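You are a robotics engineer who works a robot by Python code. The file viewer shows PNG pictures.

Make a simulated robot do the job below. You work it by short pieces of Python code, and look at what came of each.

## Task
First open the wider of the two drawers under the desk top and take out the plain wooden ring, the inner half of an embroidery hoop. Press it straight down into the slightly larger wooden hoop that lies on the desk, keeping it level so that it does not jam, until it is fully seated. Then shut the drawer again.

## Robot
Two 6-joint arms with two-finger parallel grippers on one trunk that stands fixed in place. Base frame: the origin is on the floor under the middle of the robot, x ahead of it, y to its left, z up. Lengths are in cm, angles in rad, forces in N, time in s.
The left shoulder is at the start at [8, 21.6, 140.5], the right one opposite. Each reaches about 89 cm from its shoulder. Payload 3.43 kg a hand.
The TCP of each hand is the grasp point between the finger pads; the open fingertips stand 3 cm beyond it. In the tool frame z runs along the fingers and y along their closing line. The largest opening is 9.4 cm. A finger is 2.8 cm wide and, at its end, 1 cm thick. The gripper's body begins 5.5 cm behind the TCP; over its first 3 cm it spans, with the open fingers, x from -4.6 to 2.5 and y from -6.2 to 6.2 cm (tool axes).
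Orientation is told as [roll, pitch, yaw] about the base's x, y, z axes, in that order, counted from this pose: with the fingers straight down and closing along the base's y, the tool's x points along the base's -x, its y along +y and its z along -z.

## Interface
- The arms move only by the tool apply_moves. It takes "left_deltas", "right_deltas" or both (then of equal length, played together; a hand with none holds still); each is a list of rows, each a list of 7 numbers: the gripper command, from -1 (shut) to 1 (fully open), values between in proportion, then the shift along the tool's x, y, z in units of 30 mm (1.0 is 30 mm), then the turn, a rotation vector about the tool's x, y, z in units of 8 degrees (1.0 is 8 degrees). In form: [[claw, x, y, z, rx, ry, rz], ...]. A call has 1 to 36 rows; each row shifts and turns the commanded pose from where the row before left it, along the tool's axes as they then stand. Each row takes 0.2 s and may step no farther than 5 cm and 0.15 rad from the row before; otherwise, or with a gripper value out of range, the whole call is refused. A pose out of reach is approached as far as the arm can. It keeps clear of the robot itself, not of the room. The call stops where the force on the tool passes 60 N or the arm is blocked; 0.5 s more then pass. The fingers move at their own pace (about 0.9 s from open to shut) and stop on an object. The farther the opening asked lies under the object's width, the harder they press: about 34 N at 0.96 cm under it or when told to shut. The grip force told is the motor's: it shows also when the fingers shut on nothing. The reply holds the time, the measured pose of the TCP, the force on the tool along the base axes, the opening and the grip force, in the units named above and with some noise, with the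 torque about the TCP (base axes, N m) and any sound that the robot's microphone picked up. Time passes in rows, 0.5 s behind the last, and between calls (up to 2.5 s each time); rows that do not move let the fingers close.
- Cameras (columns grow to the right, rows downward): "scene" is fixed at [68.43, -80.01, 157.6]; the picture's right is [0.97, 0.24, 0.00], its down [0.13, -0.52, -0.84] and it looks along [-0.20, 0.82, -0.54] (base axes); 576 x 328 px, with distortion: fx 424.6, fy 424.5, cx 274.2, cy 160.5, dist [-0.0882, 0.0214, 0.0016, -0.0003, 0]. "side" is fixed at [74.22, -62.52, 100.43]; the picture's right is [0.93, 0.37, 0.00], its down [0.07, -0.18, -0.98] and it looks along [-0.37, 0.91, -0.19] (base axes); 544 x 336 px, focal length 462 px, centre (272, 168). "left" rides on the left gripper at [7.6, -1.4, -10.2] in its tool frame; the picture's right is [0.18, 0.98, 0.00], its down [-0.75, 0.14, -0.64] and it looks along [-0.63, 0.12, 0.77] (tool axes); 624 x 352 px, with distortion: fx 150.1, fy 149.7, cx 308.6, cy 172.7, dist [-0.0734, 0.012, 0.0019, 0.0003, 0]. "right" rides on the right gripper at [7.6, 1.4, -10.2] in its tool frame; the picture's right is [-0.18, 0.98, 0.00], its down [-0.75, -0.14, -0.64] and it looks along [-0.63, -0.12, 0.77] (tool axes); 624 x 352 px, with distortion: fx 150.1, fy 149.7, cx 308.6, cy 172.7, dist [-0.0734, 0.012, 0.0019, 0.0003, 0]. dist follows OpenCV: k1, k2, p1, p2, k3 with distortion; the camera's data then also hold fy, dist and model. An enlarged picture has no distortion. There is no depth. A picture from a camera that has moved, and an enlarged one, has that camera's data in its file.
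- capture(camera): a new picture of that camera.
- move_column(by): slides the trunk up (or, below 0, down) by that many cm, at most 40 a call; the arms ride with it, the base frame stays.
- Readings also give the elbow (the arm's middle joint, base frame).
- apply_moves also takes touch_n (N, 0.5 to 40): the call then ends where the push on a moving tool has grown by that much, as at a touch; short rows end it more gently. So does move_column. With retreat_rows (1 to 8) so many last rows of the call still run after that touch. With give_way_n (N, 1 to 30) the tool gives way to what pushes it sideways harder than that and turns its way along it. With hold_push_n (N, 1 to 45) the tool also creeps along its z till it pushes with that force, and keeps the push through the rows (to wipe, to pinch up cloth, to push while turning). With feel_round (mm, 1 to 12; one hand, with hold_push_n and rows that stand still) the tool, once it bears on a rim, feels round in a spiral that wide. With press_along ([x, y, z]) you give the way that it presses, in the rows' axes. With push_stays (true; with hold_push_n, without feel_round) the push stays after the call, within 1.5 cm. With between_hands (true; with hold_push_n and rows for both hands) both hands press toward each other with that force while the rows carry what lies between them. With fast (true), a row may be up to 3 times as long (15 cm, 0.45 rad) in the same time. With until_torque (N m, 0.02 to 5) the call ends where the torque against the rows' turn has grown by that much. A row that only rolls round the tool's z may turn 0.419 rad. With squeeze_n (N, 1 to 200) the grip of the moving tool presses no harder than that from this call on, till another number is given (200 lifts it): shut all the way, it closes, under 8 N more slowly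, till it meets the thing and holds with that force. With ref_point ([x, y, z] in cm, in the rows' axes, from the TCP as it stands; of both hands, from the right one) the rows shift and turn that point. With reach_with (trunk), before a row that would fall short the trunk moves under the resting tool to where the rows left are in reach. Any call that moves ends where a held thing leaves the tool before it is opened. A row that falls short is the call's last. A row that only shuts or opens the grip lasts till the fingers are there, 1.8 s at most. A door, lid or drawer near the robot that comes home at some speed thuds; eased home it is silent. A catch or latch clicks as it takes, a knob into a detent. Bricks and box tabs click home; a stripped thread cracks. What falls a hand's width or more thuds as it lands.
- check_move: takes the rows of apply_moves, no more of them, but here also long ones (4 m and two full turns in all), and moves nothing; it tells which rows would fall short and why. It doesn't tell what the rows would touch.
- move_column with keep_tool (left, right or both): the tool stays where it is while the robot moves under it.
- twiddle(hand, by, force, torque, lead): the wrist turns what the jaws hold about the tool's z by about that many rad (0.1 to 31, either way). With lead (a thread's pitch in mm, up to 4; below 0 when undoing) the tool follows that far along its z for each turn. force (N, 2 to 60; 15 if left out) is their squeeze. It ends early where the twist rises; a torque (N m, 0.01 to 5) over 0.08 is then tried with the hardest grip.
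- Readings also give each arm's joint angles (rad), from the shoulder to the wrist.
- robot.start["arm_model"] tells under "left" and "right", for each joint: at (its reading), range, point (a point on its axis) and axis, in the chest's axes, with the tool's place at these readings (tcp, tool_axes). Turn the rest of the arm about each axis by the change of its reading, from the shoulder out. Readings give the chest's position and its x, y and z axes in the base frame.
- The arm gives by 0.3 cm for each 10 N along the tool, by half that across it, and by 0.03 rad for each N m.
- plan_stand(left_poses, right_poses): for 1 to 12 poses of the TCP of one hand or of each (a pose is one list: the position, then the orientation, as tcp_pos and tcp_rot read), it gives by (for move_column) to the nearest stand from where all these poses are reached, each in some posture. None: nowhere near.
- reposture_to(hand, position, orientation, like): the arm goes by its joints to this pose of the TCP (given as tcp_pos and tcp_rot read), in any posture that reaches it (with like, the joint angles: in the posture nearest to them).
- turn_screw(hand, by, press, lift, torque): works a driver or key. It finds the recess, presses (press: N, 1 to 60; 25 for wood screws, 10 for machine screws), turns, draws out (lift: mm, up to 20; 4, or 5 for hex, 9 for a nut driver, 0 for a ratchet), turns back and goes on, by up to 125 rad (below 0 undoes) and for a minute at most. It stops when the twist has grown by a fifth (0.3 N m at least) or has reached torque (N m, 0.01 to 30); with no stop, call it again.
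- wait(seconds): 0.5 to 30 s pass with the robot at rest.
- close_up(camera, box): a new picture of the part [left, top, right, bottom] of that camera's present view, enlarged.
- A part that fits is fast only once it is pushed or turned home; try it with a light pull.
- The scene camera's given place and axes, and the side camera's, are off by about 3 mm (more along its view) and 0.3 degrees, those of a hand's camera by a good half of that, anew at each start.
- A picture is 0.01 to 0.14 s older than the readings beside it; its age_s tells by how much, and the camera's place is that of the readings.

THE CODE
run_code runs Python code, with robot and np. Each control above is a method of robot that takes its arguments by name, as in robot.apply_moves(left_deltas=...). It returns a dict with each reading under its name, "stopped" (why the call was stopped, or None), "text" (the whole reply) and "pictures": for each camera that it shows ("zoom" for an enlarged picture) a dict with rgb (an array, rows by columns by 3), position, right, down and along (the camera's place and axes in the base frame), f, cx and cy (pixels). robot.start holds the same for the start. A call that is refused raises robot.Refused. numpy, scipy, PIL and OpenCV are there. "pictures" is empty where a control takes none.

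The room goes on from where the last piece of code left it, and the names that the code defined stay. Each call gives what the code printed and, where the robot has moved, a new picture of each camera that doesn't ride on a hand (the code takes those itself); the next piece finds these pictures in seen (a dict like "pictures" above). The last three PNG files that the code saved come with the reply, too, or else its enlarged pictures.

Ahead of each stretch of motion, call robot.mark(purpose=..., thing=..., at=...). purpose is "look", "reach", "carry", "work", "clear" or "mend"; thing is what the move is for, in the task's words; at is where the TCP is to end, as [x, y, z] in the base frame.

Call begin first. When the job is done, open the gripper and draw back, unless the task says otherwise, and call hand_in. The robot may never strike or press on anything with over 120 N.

Request:
begin()

```text
The code runs in /workdir/runs/start0.
time_s: 0.0
left_tcp_pos: [38.64, 41.31, 94.12]
left_tcp_rot: [0.0, 0.001, 0.002]
left_ft_force: [0.2, -0.8, 0.3]
left_ft_torque: [0.01, 0.0, -0.01]
left_opening: 9.41
left_gripper_force: 0.2
left_joint angles: [0.572, 0.066, 0.0, 1.939, 0.0, -2.005, -0.572]
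left_elbow: [12.82, 24.93, 104.54]
right_tcp_pos: [53.24, 1.35, 94.13]
right_tcp_rot: [0.001, 0.0, 0.001]
right_ft_force: [0.2, -0.6, 0.1]
right_ft_torque: [-0.03, 0.03, -0.01]
right_opening: 9.41
right_gripper_force: 0.1
right_joint angles: [-0.469, 0.449, 0.0, 1.401, 0.0, -1.85, 0.469]
right_elbow: [24.88, -12.8, 109.26]
trunk travel left (down, up): [-73.6, 10.4]
chest position: [0.03, 0.09, 140.49]
chest axes: [[1.0, 0.0004, -0.0002], [-0.0004, 1.0, -0.0001], [0.0002, 0.0001, 1.0]]
at 0 s; pictures: scene, side
```

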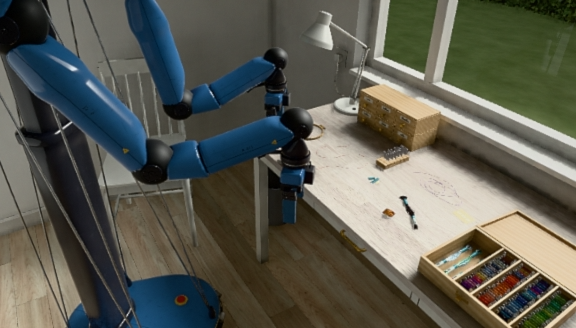

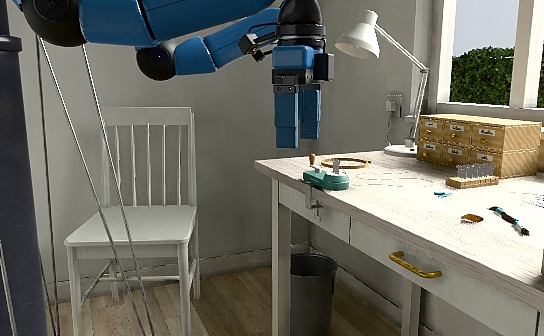

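```python
from PIL import Image
import cv2
def save(p,name,s=1):
    im=Image.fromarray(p['rgb'].astype(np.uint8))
    if s!=1: im=im.resize((int(im.width*s),int(im.height*s)),Image.LANCZOS)
    im.save(name)
print(robot.start.keys())
print(robot.start['arm_model'])
P={}
for c in ['scene','side','left','right']:
    r=robot.capture(camera=c)
    P[c]=list(r['pictures'].values())[0]
    print(c,{k:v for k,v in P[c].items() if k!='rgb'})
save(P['scene'],'scene.png',2);save(P['left'],'left.png',2);save(P['right'],'right.png',2)
```

```text
dict_keys(['stopped', 'text', 'time_s', 'left_tcp_pos', 'left_tcp_rot', 'left_ft_force', 'left_ft_torque', 'left_opening', 'left_gripper_force', 'left_joint angles', 'left_elbow', 'right_tcp_pos', 'right_tcp_rot', 'right_ft_force', 'right_ft_torque', 'right_opening', 'right_gripper_force', 'right_joint angles', 'right_elbow', 'trunk travel left (down, up)', 'chest position', 'chest axes', 'pictures', 'arm_model'])
{'left': {'at': [0.57334, 0.06632, 0.0, 1.93958, 0.00017, -2.00591, -0.57282], 'range': [[-1.8675, 1.8675], [-1.15192, 2.16421], [0.0, 0.0], [0.03491, 2.56563], [-2.86234, 2.86234], [-2.00713, 2.00713], [-3.00197, 3.00197]], 'point': [[7.97, 21.55, 10.21], [7.97, 21.55, 0.02], [8.58, 21.94, -10.82], [13.1, 24.86, -35.89], [22.15, 30.7, -34.96], [38.6, 41.33, -25.86], [38.6, 41.33, -32.86]], 'axis': [[-0.0002, -0.0001, 1.0], [0.5424, -0.8401, 0.0], [0.0, 0.0, 0.0], [0.5424, -0.8401, 0.0], [-0.7617, -0.4918, -0.4218], [0.5424, -0.8401, 0.0001], [-0.0003, -0.0001, 1.0]], 'slides': [False, False, False, False, False, False, False], 'tcp': [38.61, 41.33, -46.36], 'tool_axes': [[-1.0, -0.0005, -0.0003], [-0.0005, 1.0, 0.0001], [0.0003, 0.0001, -1.0]]}, 'right': {'at': [-0.46967, 0.44785, 0.0, 1.4015, 0.0, -1.84935, 0.46932], 'range':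 [[-1.8675, 1.8675], [-1.15192, 2.16421], [0.0, 0.0], [0.03491, 2.56563], [-2.86234, 2.86234], [-2.00713, 2.00713], [-3.00197, 3.00197]], 'point': [[7.97, -21.58, 10.21], [7.97, -21.58, 0.02], [12.17, -19.44, -9.78], [24.95, -12.96, -31.04], [34.57, -8.08, -31.8], [53.08, 1.32, -25.86], [53.08, 1.32, -32.86]], 'axis': [[0.0002, 0.0001, -1.0], [0.4526, -0.8917, 0.0], [0.0, 0.0, 0.0], [0.4526, -0.8917, 0.0], [0.8573, 0.4351, 0.2752], [0.4526, -0.8917, 0.0001], [0.0003, 0.0, -1.0]], 'slides': [False, False, False, False, False, False, False], 'tcp': [53.09, 1.32, -46.36], 'tool_axes': [[-1.0, -0.0004, -0.0003], [-0.0004, 1.0, 0.0], [0.0003, 0.0, -1.0]]}}
scene {'position': array([ 68.43, -80.01, 157.6 ]), 'right': array([0.9712, 0.2382, 0.    ]), 'down': array([ 0.1276, -0.5201, -0.8445]), 'along': array([-0.2012,  0.8202, -0.5355]), 'f': 424.6, 'cx': 274.2, 'cy': 160.5, 'fy': 424.5, 'dist': array([-0.0882,  0.0214,  0.0016, -0.0003,  0.    ]), 'model': 'radial', 'age_s': 0.083}
side {'position': array([ 74.22, -62.52, 100.43]), 'right': array([0.9278, 0.3732, 0.    ]), 'down': array([ 0.0727, -0.1807, -0.9809]), 'along': array([-0.366 ,  0.91  , -0.1947]), 'f': 461.6, 'cx': 272.0, 'cy': 168.0, 'age_s': 0.076}
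left {'position': array([ 31.01,  39.96, 104.2 ]), 'right': array([-1.855e-01,  9.826e-01, -2.000e-04]), 'down': array([0.7534, 0.1424, 0.6419]), 'along': array([ 0.6308,  0.1189, -0.7668]), 'f': 150.1, 'cx': 308.6, 'cy': 172.7, 'fy': 149.7, 'dist': array([-0.0734,  0.012 ,  0.0019,  0.0003,  0.    ]), 'model': 'radial', 'age_s': 0.071}
right {'position': array([ 45.38,   2.75, 104.23]), 'right': array([ 0.1842,  0.9828, -0.0011]), 'down': array([ 0.753 , -0.1404,  0.6428]), 'along': array([ 0.6317, -0.1192, -0.766 ]), 'f': 150.1, 'cx': 308.6, 'cy': 172.7, 'fy': 149.7, 'dist': array([-0.0734,  0.012 ,  0.0019,  0.0003,  0.    ]), 'model': 'radial', 'age_s': 0.1}
at 0 s; pictures: scene.png, left.png, right.png
```

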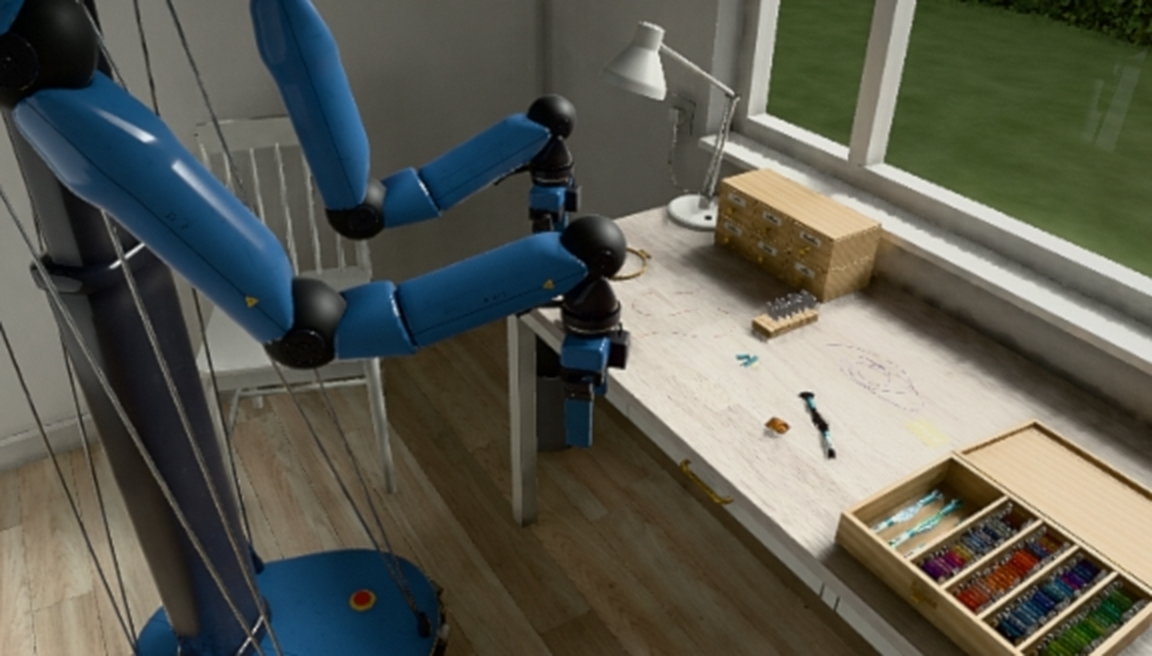

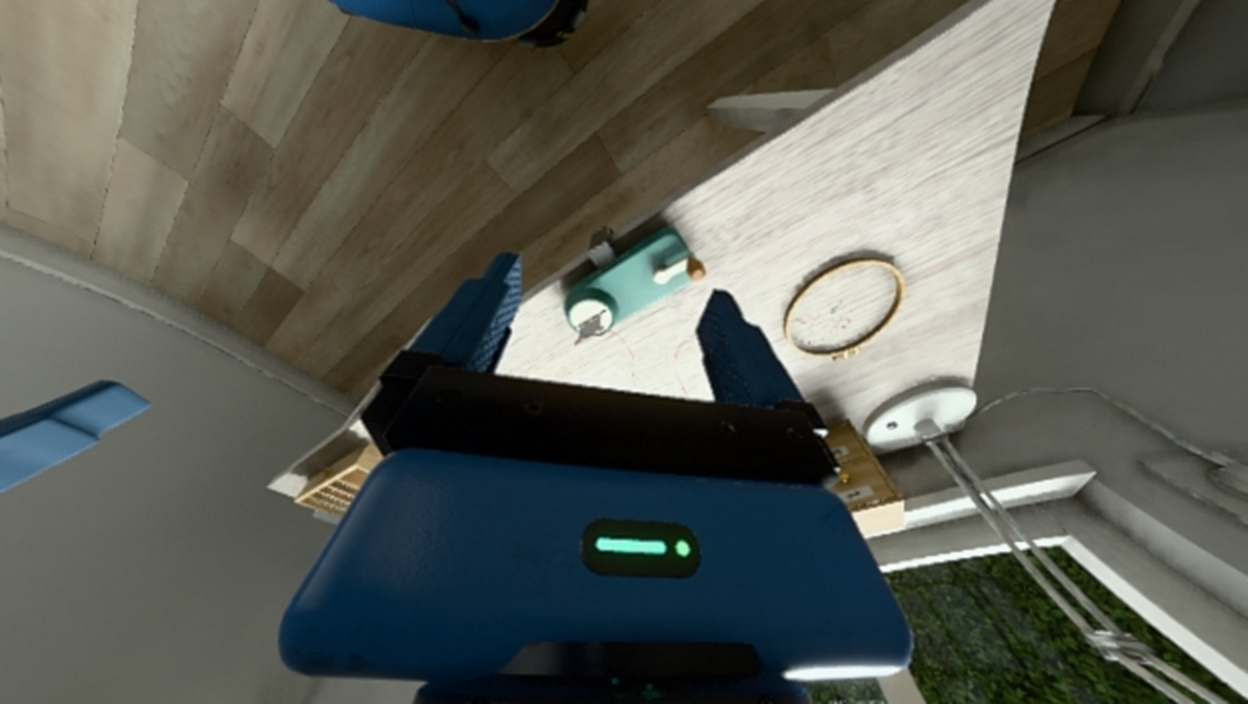

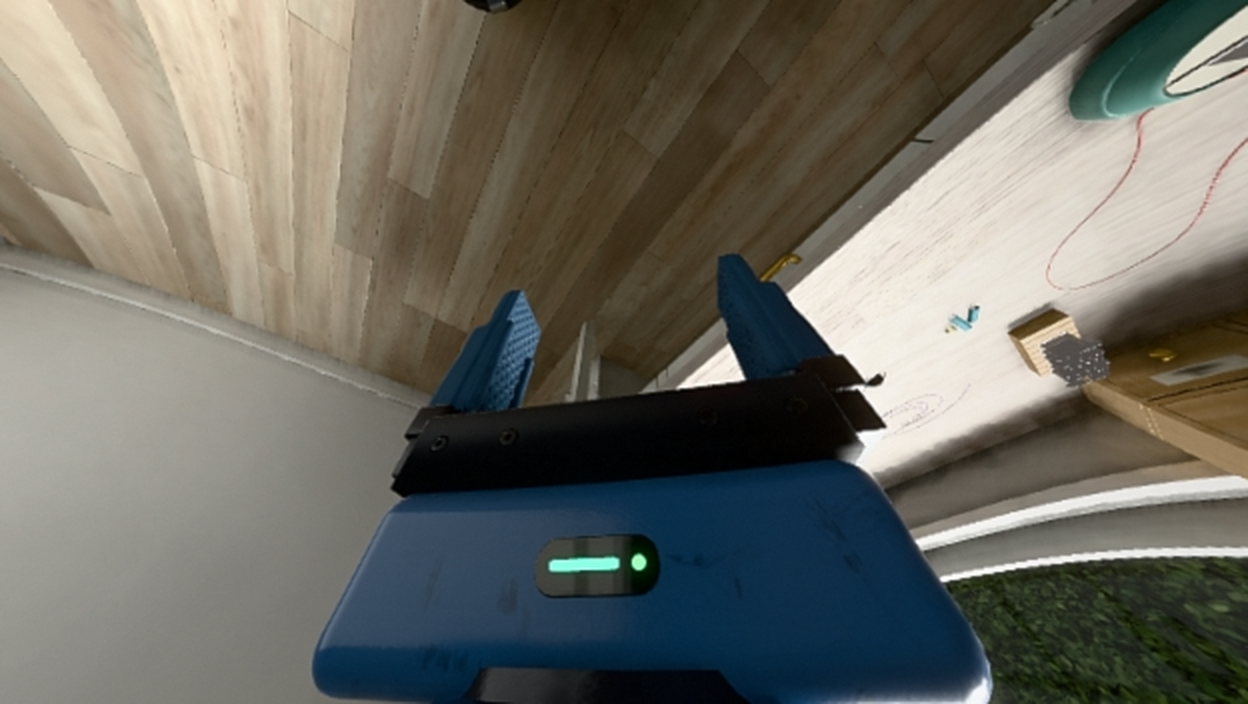

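```python
def zoom(c,box):
    r=robot.close_up(camera=c,box=box)
    return r['pictures']['zoom']
def ray(p,u,v):
    fx=p['f'];fy=p.get('fy',fx)
    if 'dist' in p and p['dist'] is not None:
        K=np.array([[fx,0,p['cx']],[0,fy,p['cy']],[0,0,1]])
        xy=cv2.undistortPointsIter(np.array([[[u,v]]],float),K,np.array(p['dist'],float),None,None,(3,100,1e-9))[0,0]
    else: xy=[(u-p['cx'])/fx,(v-p['cy'])/fy]
    d=xy[0]*np.array(p['right'])+xy[1]*np.array(p['down'])+np.array(p['along'])
    return np.array(p['position'],float),d/np.linalg.norm(d)
def onz(p,u,v,z):
    o,d=ray(p,u,v);return o+d*(z-o[2])/d[2]
def proj(p,X):
    X=np.atleast_2d(X)-np.array(p['position'])
    c=np.stack([X@np.array(p['right']),X@np.array(p['down']),X@np.array(p['along'])],1)
    x=c[:,0]/c[:,2];y=c[:,1]/c[:,2]
    if 'dist' in p and p['dist'] is not None:
        k1,k2,p1,p2,k3=p['dist'];r2=x*x+y*y;k=1+k1*r2+k2*r2**2+k3*r2**3
        x,y=x*k+2*p1*x*y+p2*(r2+2*x*x),y*k+p1*(r2+2*y*y)+2*p2*x*y
    return np.stack([p['cx']+p['f']*x,p['cy']+p.get('fy',p['f'])*y],1)
def tri(obs):
    A=np.zeros((3,3));b=np.zeros(3);R=[]
    for p,u,v in obs:
        o,d=ray(p,u,v);M=np.eye(3)-np.outer(d,d);A+=M;b+=M@o;R.append((o,M))
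    X=np.linalg.solve(A,b)
    return X,[round(float(np.linalg.norm(M@(X-o))),2) for o,M in R]
Z1=zoom('scene',[290,190,440,328]);Z2=zoom('side',[330,200,544,336]);Z3=zoom('side',[290,135,390,200])
for i,z in enumerate([Z1,Z2,Z3]):
    print(z['rgb'].shape,{k:v for k,v in z.items() if k!='rgb'});save(z,f'z{i}.png')
```

```text
(326, 576, 3) {'position': array([ 68.43, -80.01, 157.6 ]), 'right': array([0.9712, 0.2382, 0.    ]), 'down': array([ 0.1276, -0.5201, -0.8445]), 'along': array([-0.2012,  0.8202, -0.5355]), 'f': 975.0, 'cx': 74.4, 'cy': -67.9, 'age_s': 0.083}
(336, 544, 3) {'position': array([ 74.22, -62.52, 100.43]), 'right': array([0.9278, 0.3732, 0.    ]), 'down': array([ 0.0727, -0.1807, -0.9809]), 'along': array([-0.366 ,  0.91  , -0.1947]), 'f': 1140.4, 'cx': -128.0, 'cy': -79.1, 'age_s': 0.076}
(336, 544, 3) {'position': array([ 74.22, -62.52, 100.43]), 'right': array([0.9278, 0.3732, 0.    ]), 'down': array([ 0.0727, -0.1807, -0.9809]), 'along': array([-0.366 ,  0.91  , -0.1947]), 'f': 2386.0, 'cx': -79.5, 'cy': 170.6, 'age_s': 0.076}
at 0 s; pictures: z0.png, z1.png, z2.png
```

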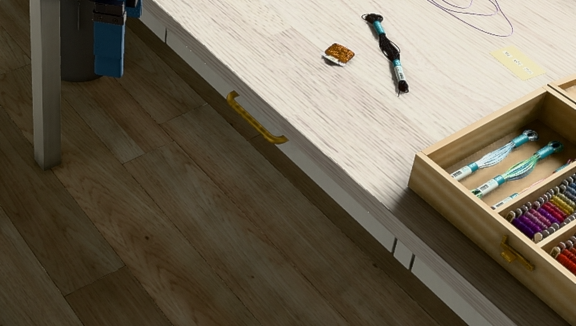

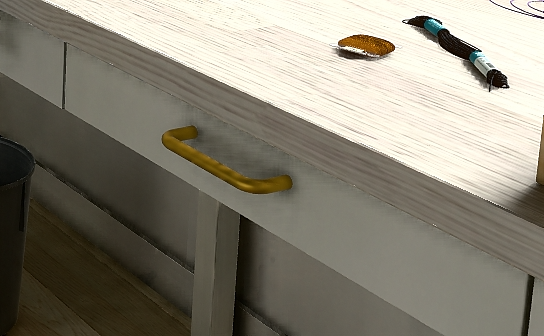

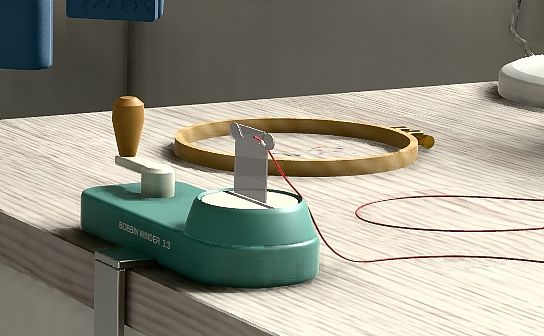

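```python
H1=zoom('scene',[330,222,378,258]);H2=zoom('side',[380,240,450,290]);H3=zoom('right',[270,100,480,220])
for i,z in enumerate([H1,H2,H3]):
    print(z['rgb'].shape,z['f']);save(z,f'z{i}.png',2)
```

```text
(326, 576, 3) 3781.4
(336, 544, 3) 3101.8
(350, 624, 3) 396.0
at 0 s; pictures: z0.png, z1.png, z2.png
```

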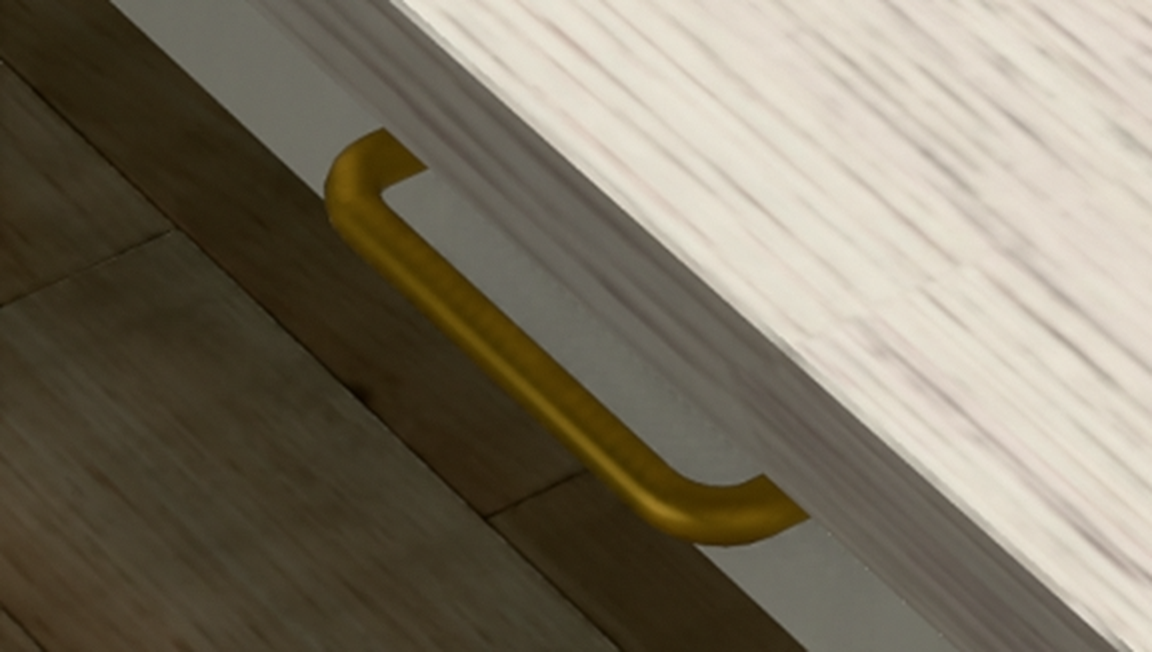

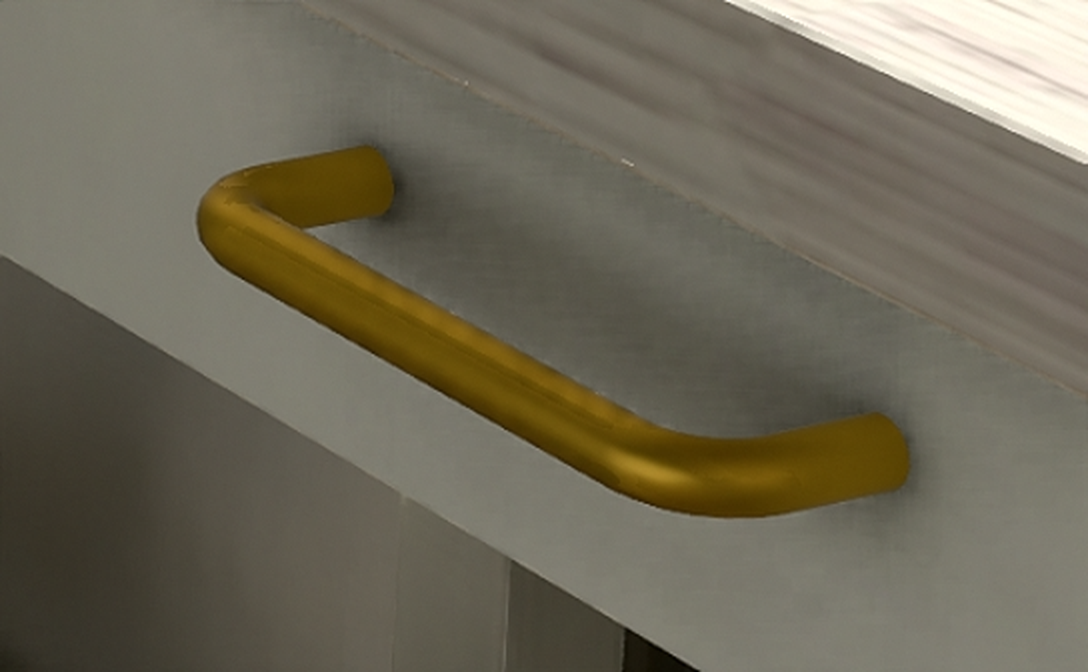

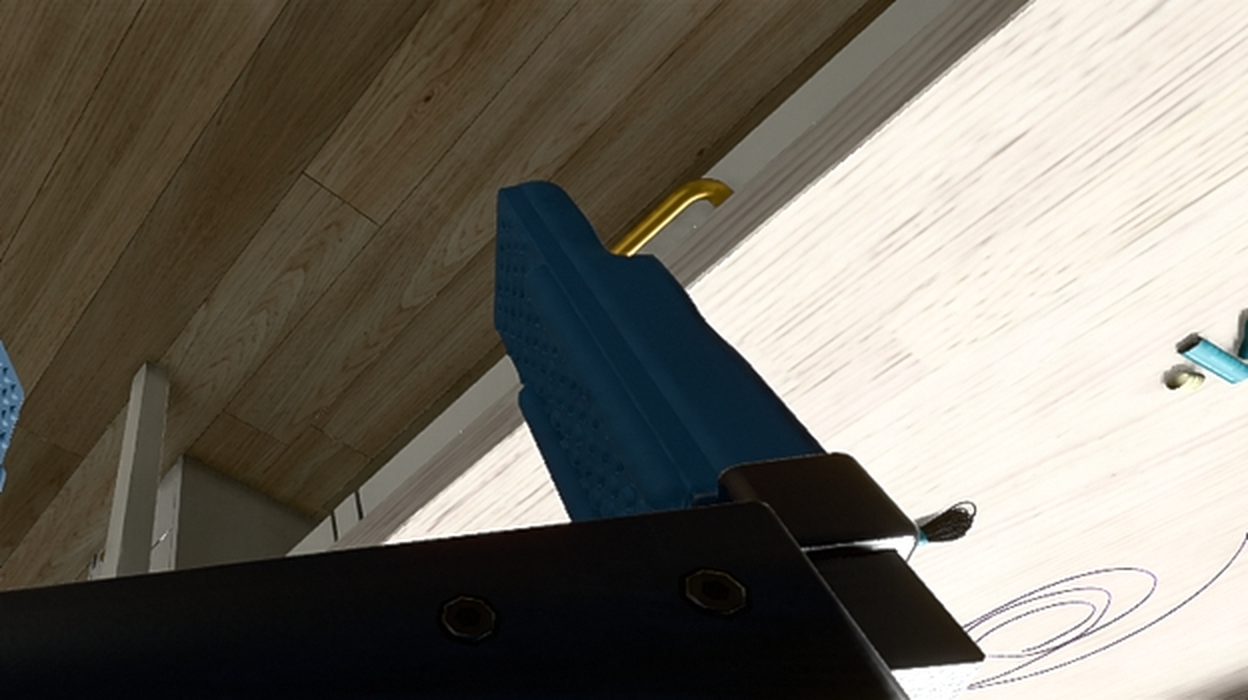

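```python
def plane(p,a,b,s=2):
    o,d1=ray(p,(a[0]+.5)/s-.5,(a[1]+.5)/s-.5);_,d2=ray(p,(b[0]+.5)/s-.5,(b[1]+.5)/s-.5)
    n=np.cross(d1,d2);n/=np.linalg.norm(n);return n,n@o
def line2(p1,p2):
    d=np.cross(p1[0],p2[0]);d/=np.linalg.norm(d)
    X=np.linalg.solve(np.array([p1[0],p2[0],d]),np.array([p1[1],p2[1],d@np.array([65,15,70])]))
    return X,d
def hit(p,a,pl,s=2):
    o,d=ray(p,(a[0]+.5)/s-.5,(a[1]+.5)/s-.5);return o+d*(pl[1]-pl[0]@o)/(pl[0]@d)
np.set_printoptions(precision=3,suppress=True)
e1=plane(H1,(390,0),(1128,652));e2=plane(H2,(725,0),(1088,165));e3=plane(H3,(1033,0),(690,292))
print('edge',line2(e1,e2),line2(e3,e2))
b1=plane(H1,(360,210),(655,488));b2=plane(H2,(250,238),(620,450));b3=plane(H3,(620,247),(690,192))
print('bar',line2(b1,b2),line2(b3,b2))
print(tri([(H1,352/2,190/2),(H2,228/2,207/2),(H3,700/2,188/2)]))
print(tri([(H1,685/2,508/2),(H2,675/2,472/2)]))
# desk items
print('needle minder',tri([(Z1,339,54),(Z2,366,44)]))
print('gap left top',tri([(Z1,166,28),(Z2,66,42)]),'bottom',tri([(Z1,166,44),(Z2,64,109)]))
print('gap right top',tri([(Z1,395,237),(Z2,531,275)]))
```

```text
edge (array([67.485, 17.493, 74.104]), array([ 0.704, -0.71 ,  0.004])) (array([67.876, 17.991, 73.787]), array([ 0.729, -0.684, -0.014]))
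bar (array([69.155, 18.988, 66.319]), array([ 0.695, -0.719,  0.005])) (array([68.975, 17.354, 67.131]), array([-0.564,  0.819, -0.109]))
(array([64.872, 22.156, 67.406]), [0.32, 0.41, 0.13])
(array([71.164, 15.941, 67.063]), [0.28, 0.28])
needle minder (array([78.16 , 24.99 , 75.462]), [0.3, 0.3])
gap left top (array([54.796, 30.262, 71.389]), [0.06, 0.06]) bottom (array([53.781, 36.934, 62.958]), [0.42, 0.42])
gap right top (array([85.366, -0.93 , 71.678]), [0.05, 0.05])
at 0 s; pictures: none, as the robot has not moved
```

```python
L1=zoom('left',[115,190,235,275]);L2=zoom('left',[370,110,480,195]);R2=zoom('right',[275,150,360,205])
for i,z in enumerate([L1,L2,R2]):
    print(z['rgb'].shape,z['f'],z['position'],z['along']);save(z,f'z{i}.png',2)
for uv in [(268,487),(1057,0),(975,385),(985,5),(665,208),(525,300)]:
    print(uv,onz(P['left'],uv[0]/2,uv[1]/2,74.3))
print('leg foot',onz(H3,150/2,365/2,0), onz(P['scene'],262,262,0))
```

```text
(350, 624, 3) 543.8 [ 31.01  39.96 104.2 ] [ 0.631  0.119 -0.767]
(350, 624, 3) 559.5 [ 31.01  39.96 104.2 ] [ 0.631  0.119 -0.767]
(350, 624, 3) 941.8 [ 45.38   2.75 104.23] [ 0.632 -0.119 -0.766]
(268, 487) [117.958 -33.966  74.3  ]
(1057, 0) [18.994 68.66  74.3  ]
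(975, 385) [ 52.89  102.991  74.3  ]
(985, 5) [19.82  64.173 74.3  ]
(665, 208) [37.954 45.888 74.3  ]
(525, 300) [50.807 32.785 74.3  ]
leg foot [115.839 -23.236   0.   ] [26.036 66.973  0.   ]
at 0 s; pictures: z0.png, z1.png, z2.png
```

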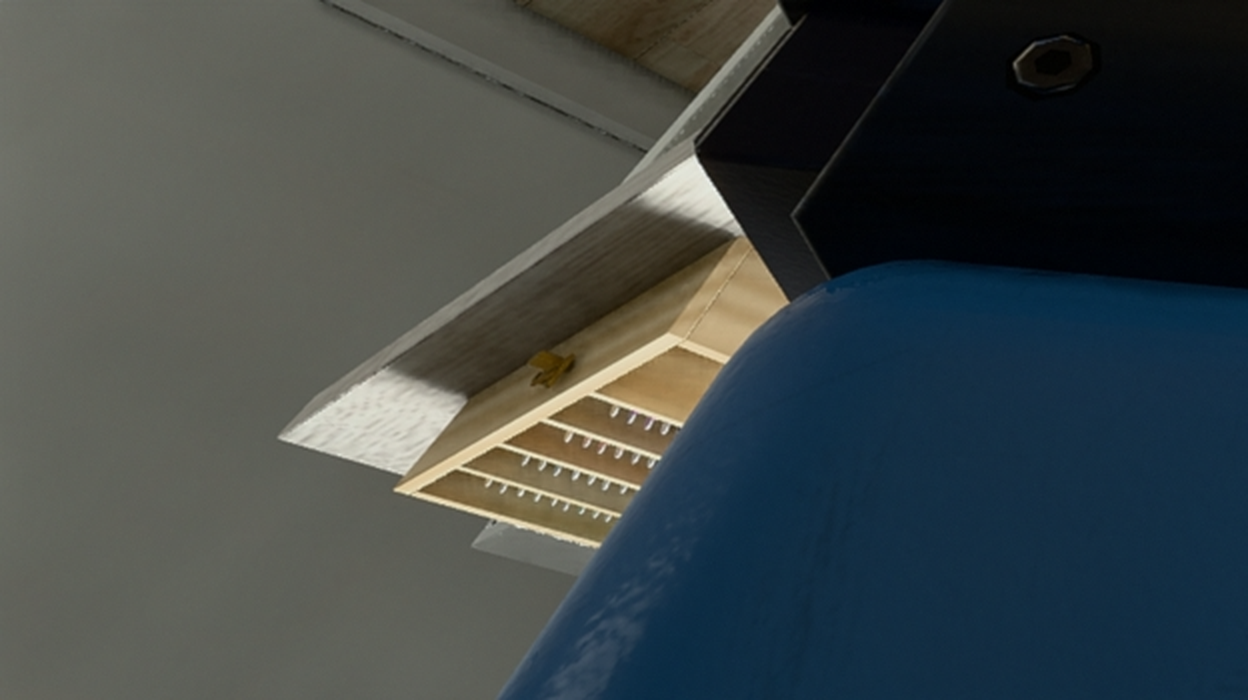

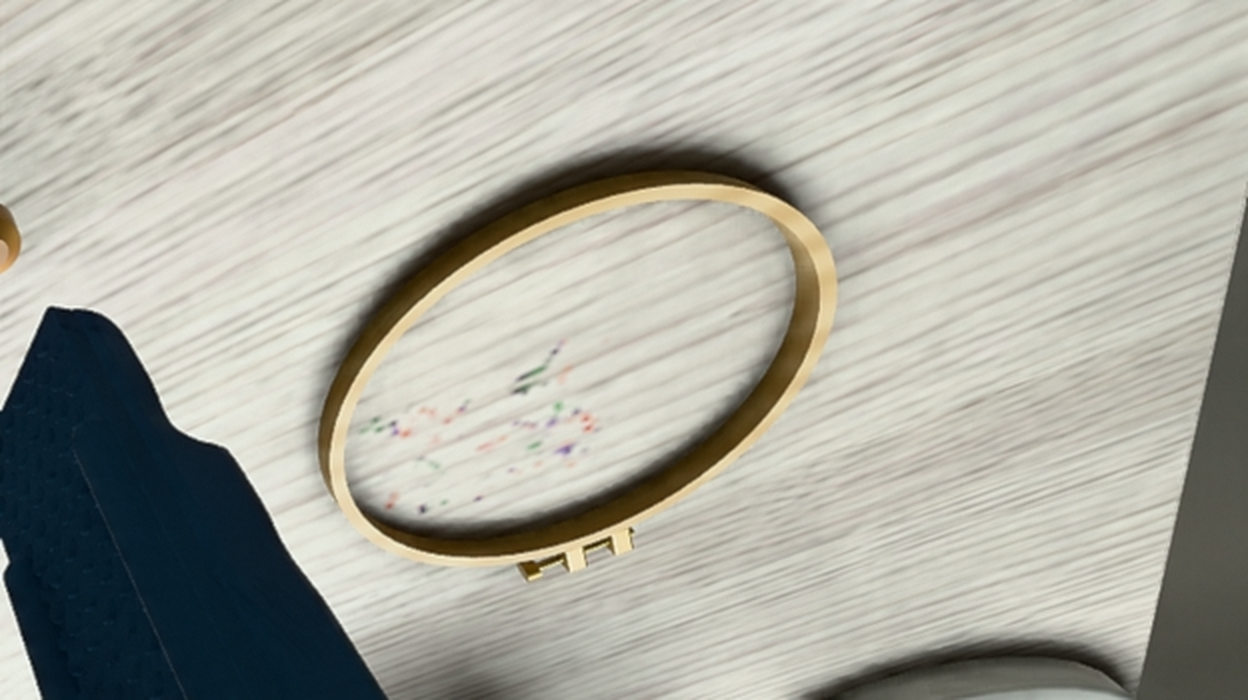

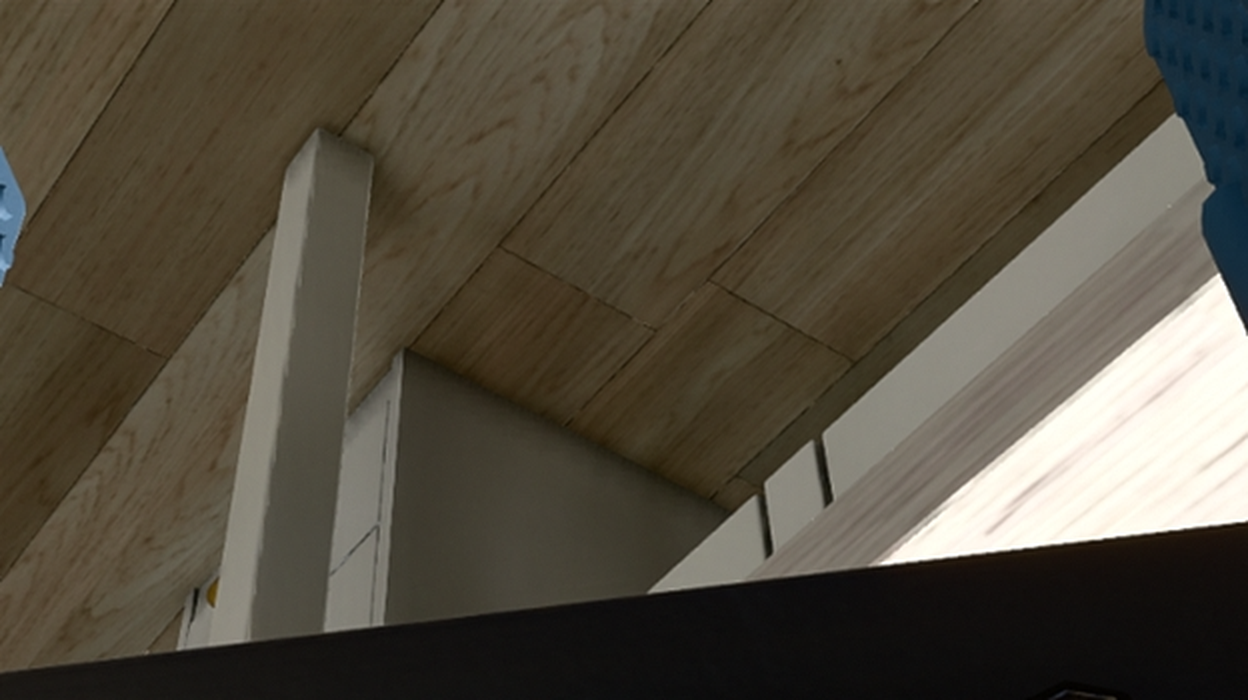

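```python
from scipy.optimize import least_squares
def fitc(pts):
    pts=np.array(pts)[:,:2]
    r=least_squares(lambda q:np.hypot(*(pts-q[:2]).T)-q[2],[*pts.mean(0),5]);return r.x,np.abs(r.fun).max()
inner=[(343,450),(365,378),(420,318),(500,257),(600,212),(700,197),(780,220),(820,290),(790,380),(720,458),(620,522),(500,553),(400,543),(355,500)]
outer=[(328,455),(352,378),(410,312),(495,247),(600,199),(700,183),(790,208),(837,290),(803,388),(728,470),(490,567),(392,553)]
for z in (75.8,76.2,76.6):
    print(z,fitc([onz(L2,u/2,v/2,z) for u,v in inner]),fitc([onz(L2,u/2,v/2,z) for u,v in outer]))
S1=zoom('side',[315,148,378,178]);C1=zoom('scene',[290,112,345,148]);S2=zoom('side',[245,140,365,250])
for i,z in enumerate([S1,C1,S2]): save(z,f'z{i}.png',2)
```

```text
75.8 (array([44.622, 69.711,  6.37 ]), np.float64(0.11132257375387855)) (array([44.709, 69.779,  6.846]), np.float64(0.08293788201857755))
76.2 (array([44.431, 69.292,  6.281]), np.float64(0.10975465018150476)) (array([44.516, 69.359,  6.75 ]), np.float64(0.08176974287264915))
76.6 (array([44.239, 68.873,  6.191]), np.float64(0.10818672660885564)) (array([44.323, 68.939,  6.653]), np.float64(0.08060160366780522))
at 0 s; pictures: z0.png, z1.png, z2.png
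```

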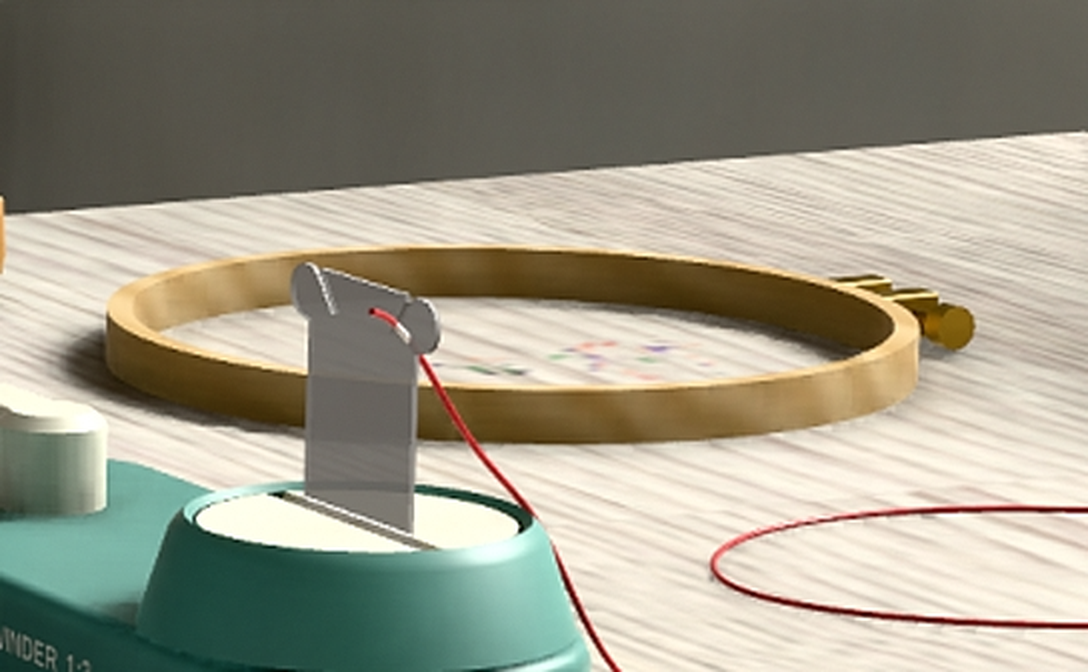

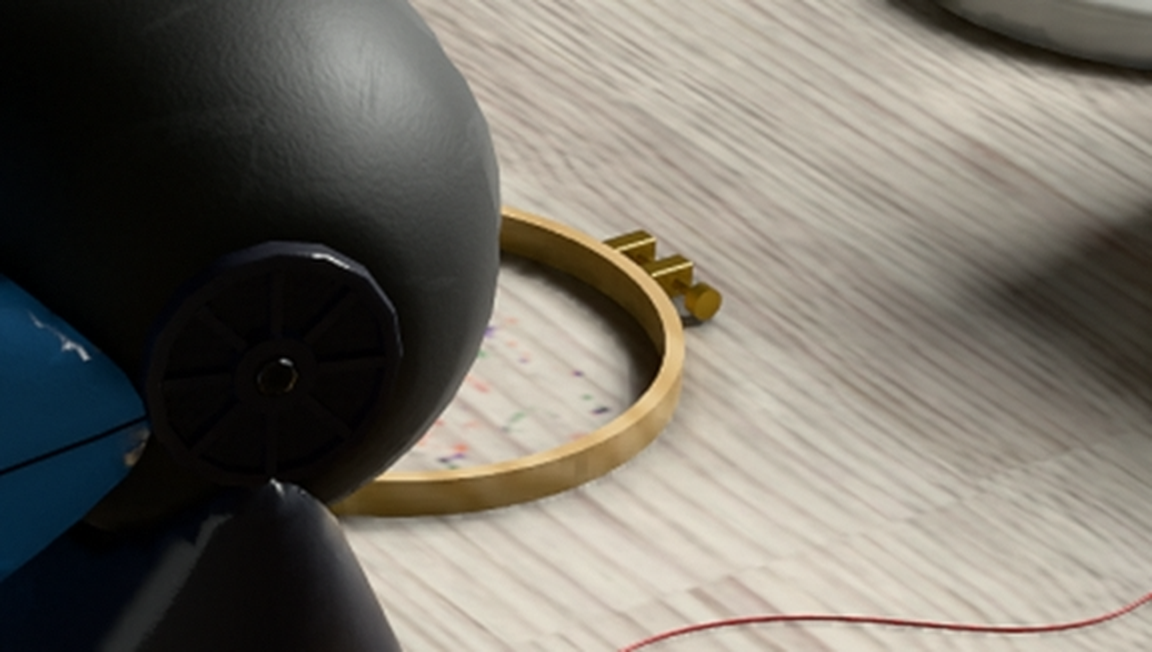

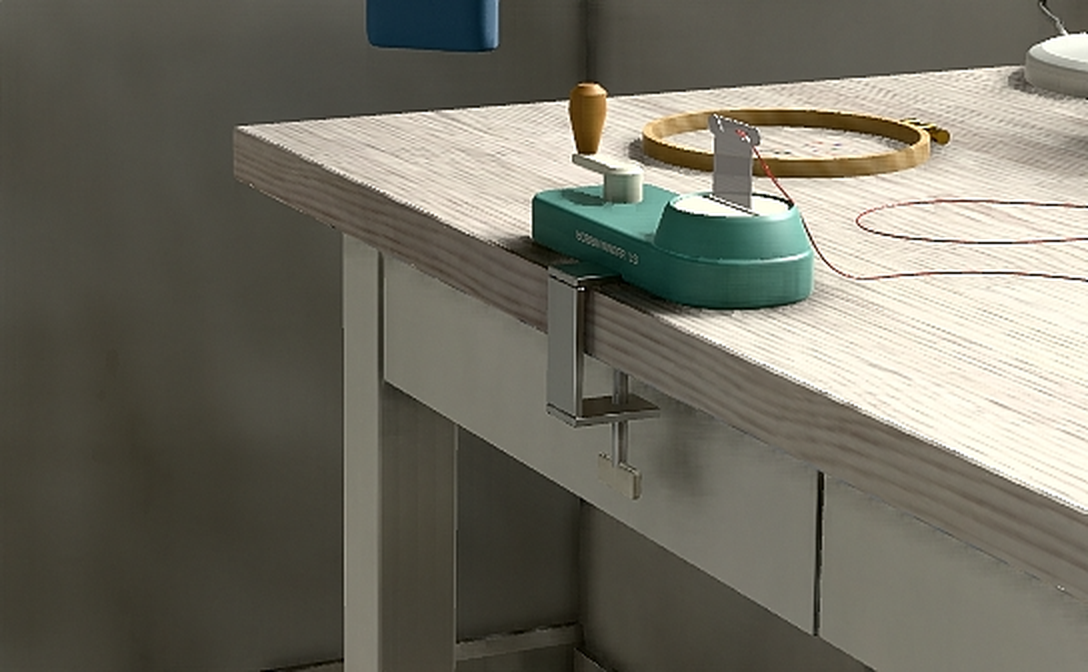

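```python
def t2(*obs): return tri([(p,(u+.5)/2-.5,(v+.5)/2-.5) for p,u,v in obs])
print('dark spot',t2((L2,423,509),(C1,601,410)))
print('purple spot',t2((L2,479,498),(C1,578,373)))
print('purple2',t2((L2,395,429),(C1,457,457)))
print('purple3',t2((L2,567,450),(S1,657,349)))
print('screw head',t2((L2,530,568),(C1,703,301),(S1,950,326)))
print('corner',t2((P['left'],1059,-3),(S2,235,126)))
print('knob',t2((P['left'],700,272),(S2,588,85)))
print('card',t2((P['left'],592,333),(S2,735,120)))
from scipy.spatial.transform import Rotation as Rot, Slerp
R0=np.diag([-1.,1,-1])
def Rm(rpy): return Rot.from_euler('xyz',rpy).as_matrix()@R0
def rpy(R): return Rot.from_matrix(R@R0.T).as_euler('xyz')
AM=robot.start['arm_model']
def fk(h,q,cz):
    m=AM[h];R=np.eye(3);t=np.zeros(3);pts=[]
    for i in range(7):
        a=np.array(m['axis'][i]);p=np.array(m['point'][i]);pts.append(R@p+t+[0,0,cz])
        if np.linalg.norm(a)<.5: continue
        Ri=Rot.from_rotvec(a/np.linalg.norm(a)*(q[i]-m['at'][i])).as_matrix()
        t=t+R@(p-Ri@p);R=R@Ri
    return R@np.array(m['tcp'])+t+[0,0,cz],R@np.array(m['tool_axes']).T,pts
def ik(h,p,R,cz,q0):
    def f(q):
        a,b,_=fk(h,q,cz);return np.r_[a-p,20*Rot.from_matrix(b@R.T).as_rotvec(),q[2]*10]
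    r=least_squares(f,np.array(q0,float));q=r.x
    rg=np.array(AM[h]['range']);mg=np.delete(np.minimum(q-rg[:,0],rg[:,1]-q),2)
    return q,round(float(np.abs(r.fun).max()),2),round(float(mg.min()),2)
nout=np.array([-.7071,-.7071,0]);ta=np.array([.7071,-.7071,0])
hb=np.array([68,19,67.3])
for th in (20,30):
  R=Rm([0,-np.radians(90-th),np.radians(45)]);print(R[:,2],R[:,0],R[:,1])
  for sg in (1,-1):
    Rr=R@Rot.from_rotvec([0,0,sg*np.pi/2]).as_matrix()
    for cz in (112,116):
      for d in (0,12,28):
        print(th,sg,cz,d,ik('right',hb+nout*d,Rr,cz,[-.5,.4,0,1,0,-.5,-sg*1.5]))
```

```text
dark spot (array([50.155, 69.137, 75.007]), [0.33, 0.33])
purple spot (array([49.391, 70.738, 74.985]), [0.33, 0.33])
purple2 (array([47.366, 66.285, 74.993]), [0.34, 0.34])
purple3 (array([46.446, 71.446, 75.149]), [0.23, 0.23])
screw head (array([51.368, 73.756, 75.481]), [0.17, 0.63, 0.52])
corner (array([17.658, 67.485, 74.719]), [1.54, 1.54])
knob (array([40.591, 48.722, 81.182]), [0.13, 0.13])
card (array([48.659, 40.797, 81.467]), [0.06, 0.06])
[ 0.664  0.664 -0.342] [-0.242 -0.242 -0.94 ] [-0.707  0.707 -0.   ]
20 1 112 0 (array([-0.526,  0.587,  0.   ,  0.794,  0.969, -0.296,  0.532]), 0.0, 0.76)
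20 1 112 12 (array([-0.453,  0.185, -0.   ,  1.414,  0.695, -0.499,  0.822]), 0.0, 1.15)
20 1 112 28 (array([-0.263, -0.223, -0.   ,  1.861,  0.869, -0.661,  0.625]), 0.0, 0.7)
20 1 116 0 (array([-0.526,  0.703, -0.   ,  0.443,  1.827, -0.252, -0.354]), 0.0, 0.41)
20 1 116 12 (array([-0.453,  0.204, -0.   ,  1.263,  0.89 , -0.405,  0.605]), 0.0, 1.23)
20 1 116 28 (array([-0.263, -0.21 ,  0.   ,  1.724,  1.009, -0.588,  0.453]), 0.0, 0.84)
20 -1 112 0 (array([-0.526,  0.587, -0.   ,  0.794,  0.97 , -0.297,  3.673]), 0.0, -0.67)
20 -1 112 12 (array([-0.453,  0.186, -0.   ,  1.414,  0.695, -0.499,  3.963]), 0.0, -0.96)
20 -1 112 28 (array([-0.262, -0.222, -0.   ,  1.861,  0.87 , -0.662,  3.766]), 0.0, -0.76)
20 -1 116 0 (array([-0.526,  0.703,  0.   ,  0.442,  1.827, -0.252,  2.787]), 0.0, 0.22)
20 -1 116 12 (array([-0.453,  0.204,  0.   ,  1.262,  0.891, -0.405,  3.746]), 0.0, -0.74)
20 -1 116 28 (array([-0.262, -0.21 , -0.   ,  1.724,  1.009, -0.588,  3.594]), 0.0, -0.59)
[ 0.612  0.612 -0.5  ] [-0.354 -0.354 -0.866] [-0.707  0.707  0.   ]
30 1 112 0 (array([-0.533,  0.615,  0.   ,  0.851,  0.486, -0.481,  1.005]), 0.0, 0.82)
30 1 112 12 (array([-0.465,  0.223,  0.   ,  1.465,  0.432, -0.711,  1.071]), 0.0, 1.1)
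30 1 112 28 (array([-0.289, -0.186, -0.   ,  1.93 ,  0.584, -0.845,  0.893]), 0.0, 0.64)
30 1 116 0 (array([-0.533,  0.686, -0.   ,  0.59 ,  0.744, -0.325,  0.725]), 0.0, 0.56)
30 1 116 12 (array([-0.465,  0.231,  0.   ,  1.329,  0.507, -0.597,  0.975]), 0.0, 1.24)
30 1 116 28 (array([-0.289, -0.185, -0.   ,  1.804,  0.656, -0.743,  0.791]), 0.0, 0.76)
30 -1 112 0 (array([-0.533,  0.615,  0.   ,  0.851,  0.486, -0.481,  4.146]), 0.0, -1.14)
30 -1 112 12 (array([-0.464,  0.223, -0.   ,  1.465,  0.432, -0.711,  4.212]), 0.0, -1.21)
30 -1 112 28 (array([-0.289, -0.186,  0.   ,  1.93 ,  0.585, -0.845,  4.034]), 0.0, -1.03)
30 -1 116 0 (array([-0.533,  0.686, -0.   ,  0.59 ,  0.745, -0.325,  3.866]), 0.0, -0.86)
30 -1 116 12 (array([-0.464,  0.231,  0.   ,  1.329,  0.508, -0.597,  4.116]), 0.0, -1.11)
30 -1 116 28 (array([-0.289, -0.185, -0.   ,  1.804,  0.656, -0.743,  3.932]), 0.0, -0.93)
at 0 s; pictures: none, as the robot has not moved
```

```python
F1=zoom('side',[240,40,350,155]);F2=zoom('left',[170,110,440,260]);F3=zoom('left',[0,150,130,290])
for i,z in enumerate([F1,F2,F3]):
    zz=dict(z);zz['rgb']=(255*(z['rgb']/255.)**.6);save(zz,f'z{i}.png',2)
for nm,uv in dict(rackL=(377,166),rackR=(408,159),chestL=(358,122),chestR=(411,151),clip=(373,180),lamp=(346,108)).items(): print(nm,onz(P['scene'],*uv,75))
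```

```text
rackL [74.001 51.725 75.   ]
rackR [85.055 59.306 75.   ]
chestL [64.779 84.807 75.   ]
chestR [86.318 65.506 75.   ]
clip [73.003 42.5   75.   ]
lamp [58.435 97.512 75.   ]
at 0 s; pictures: z0.png, z1.png, z2.png
```

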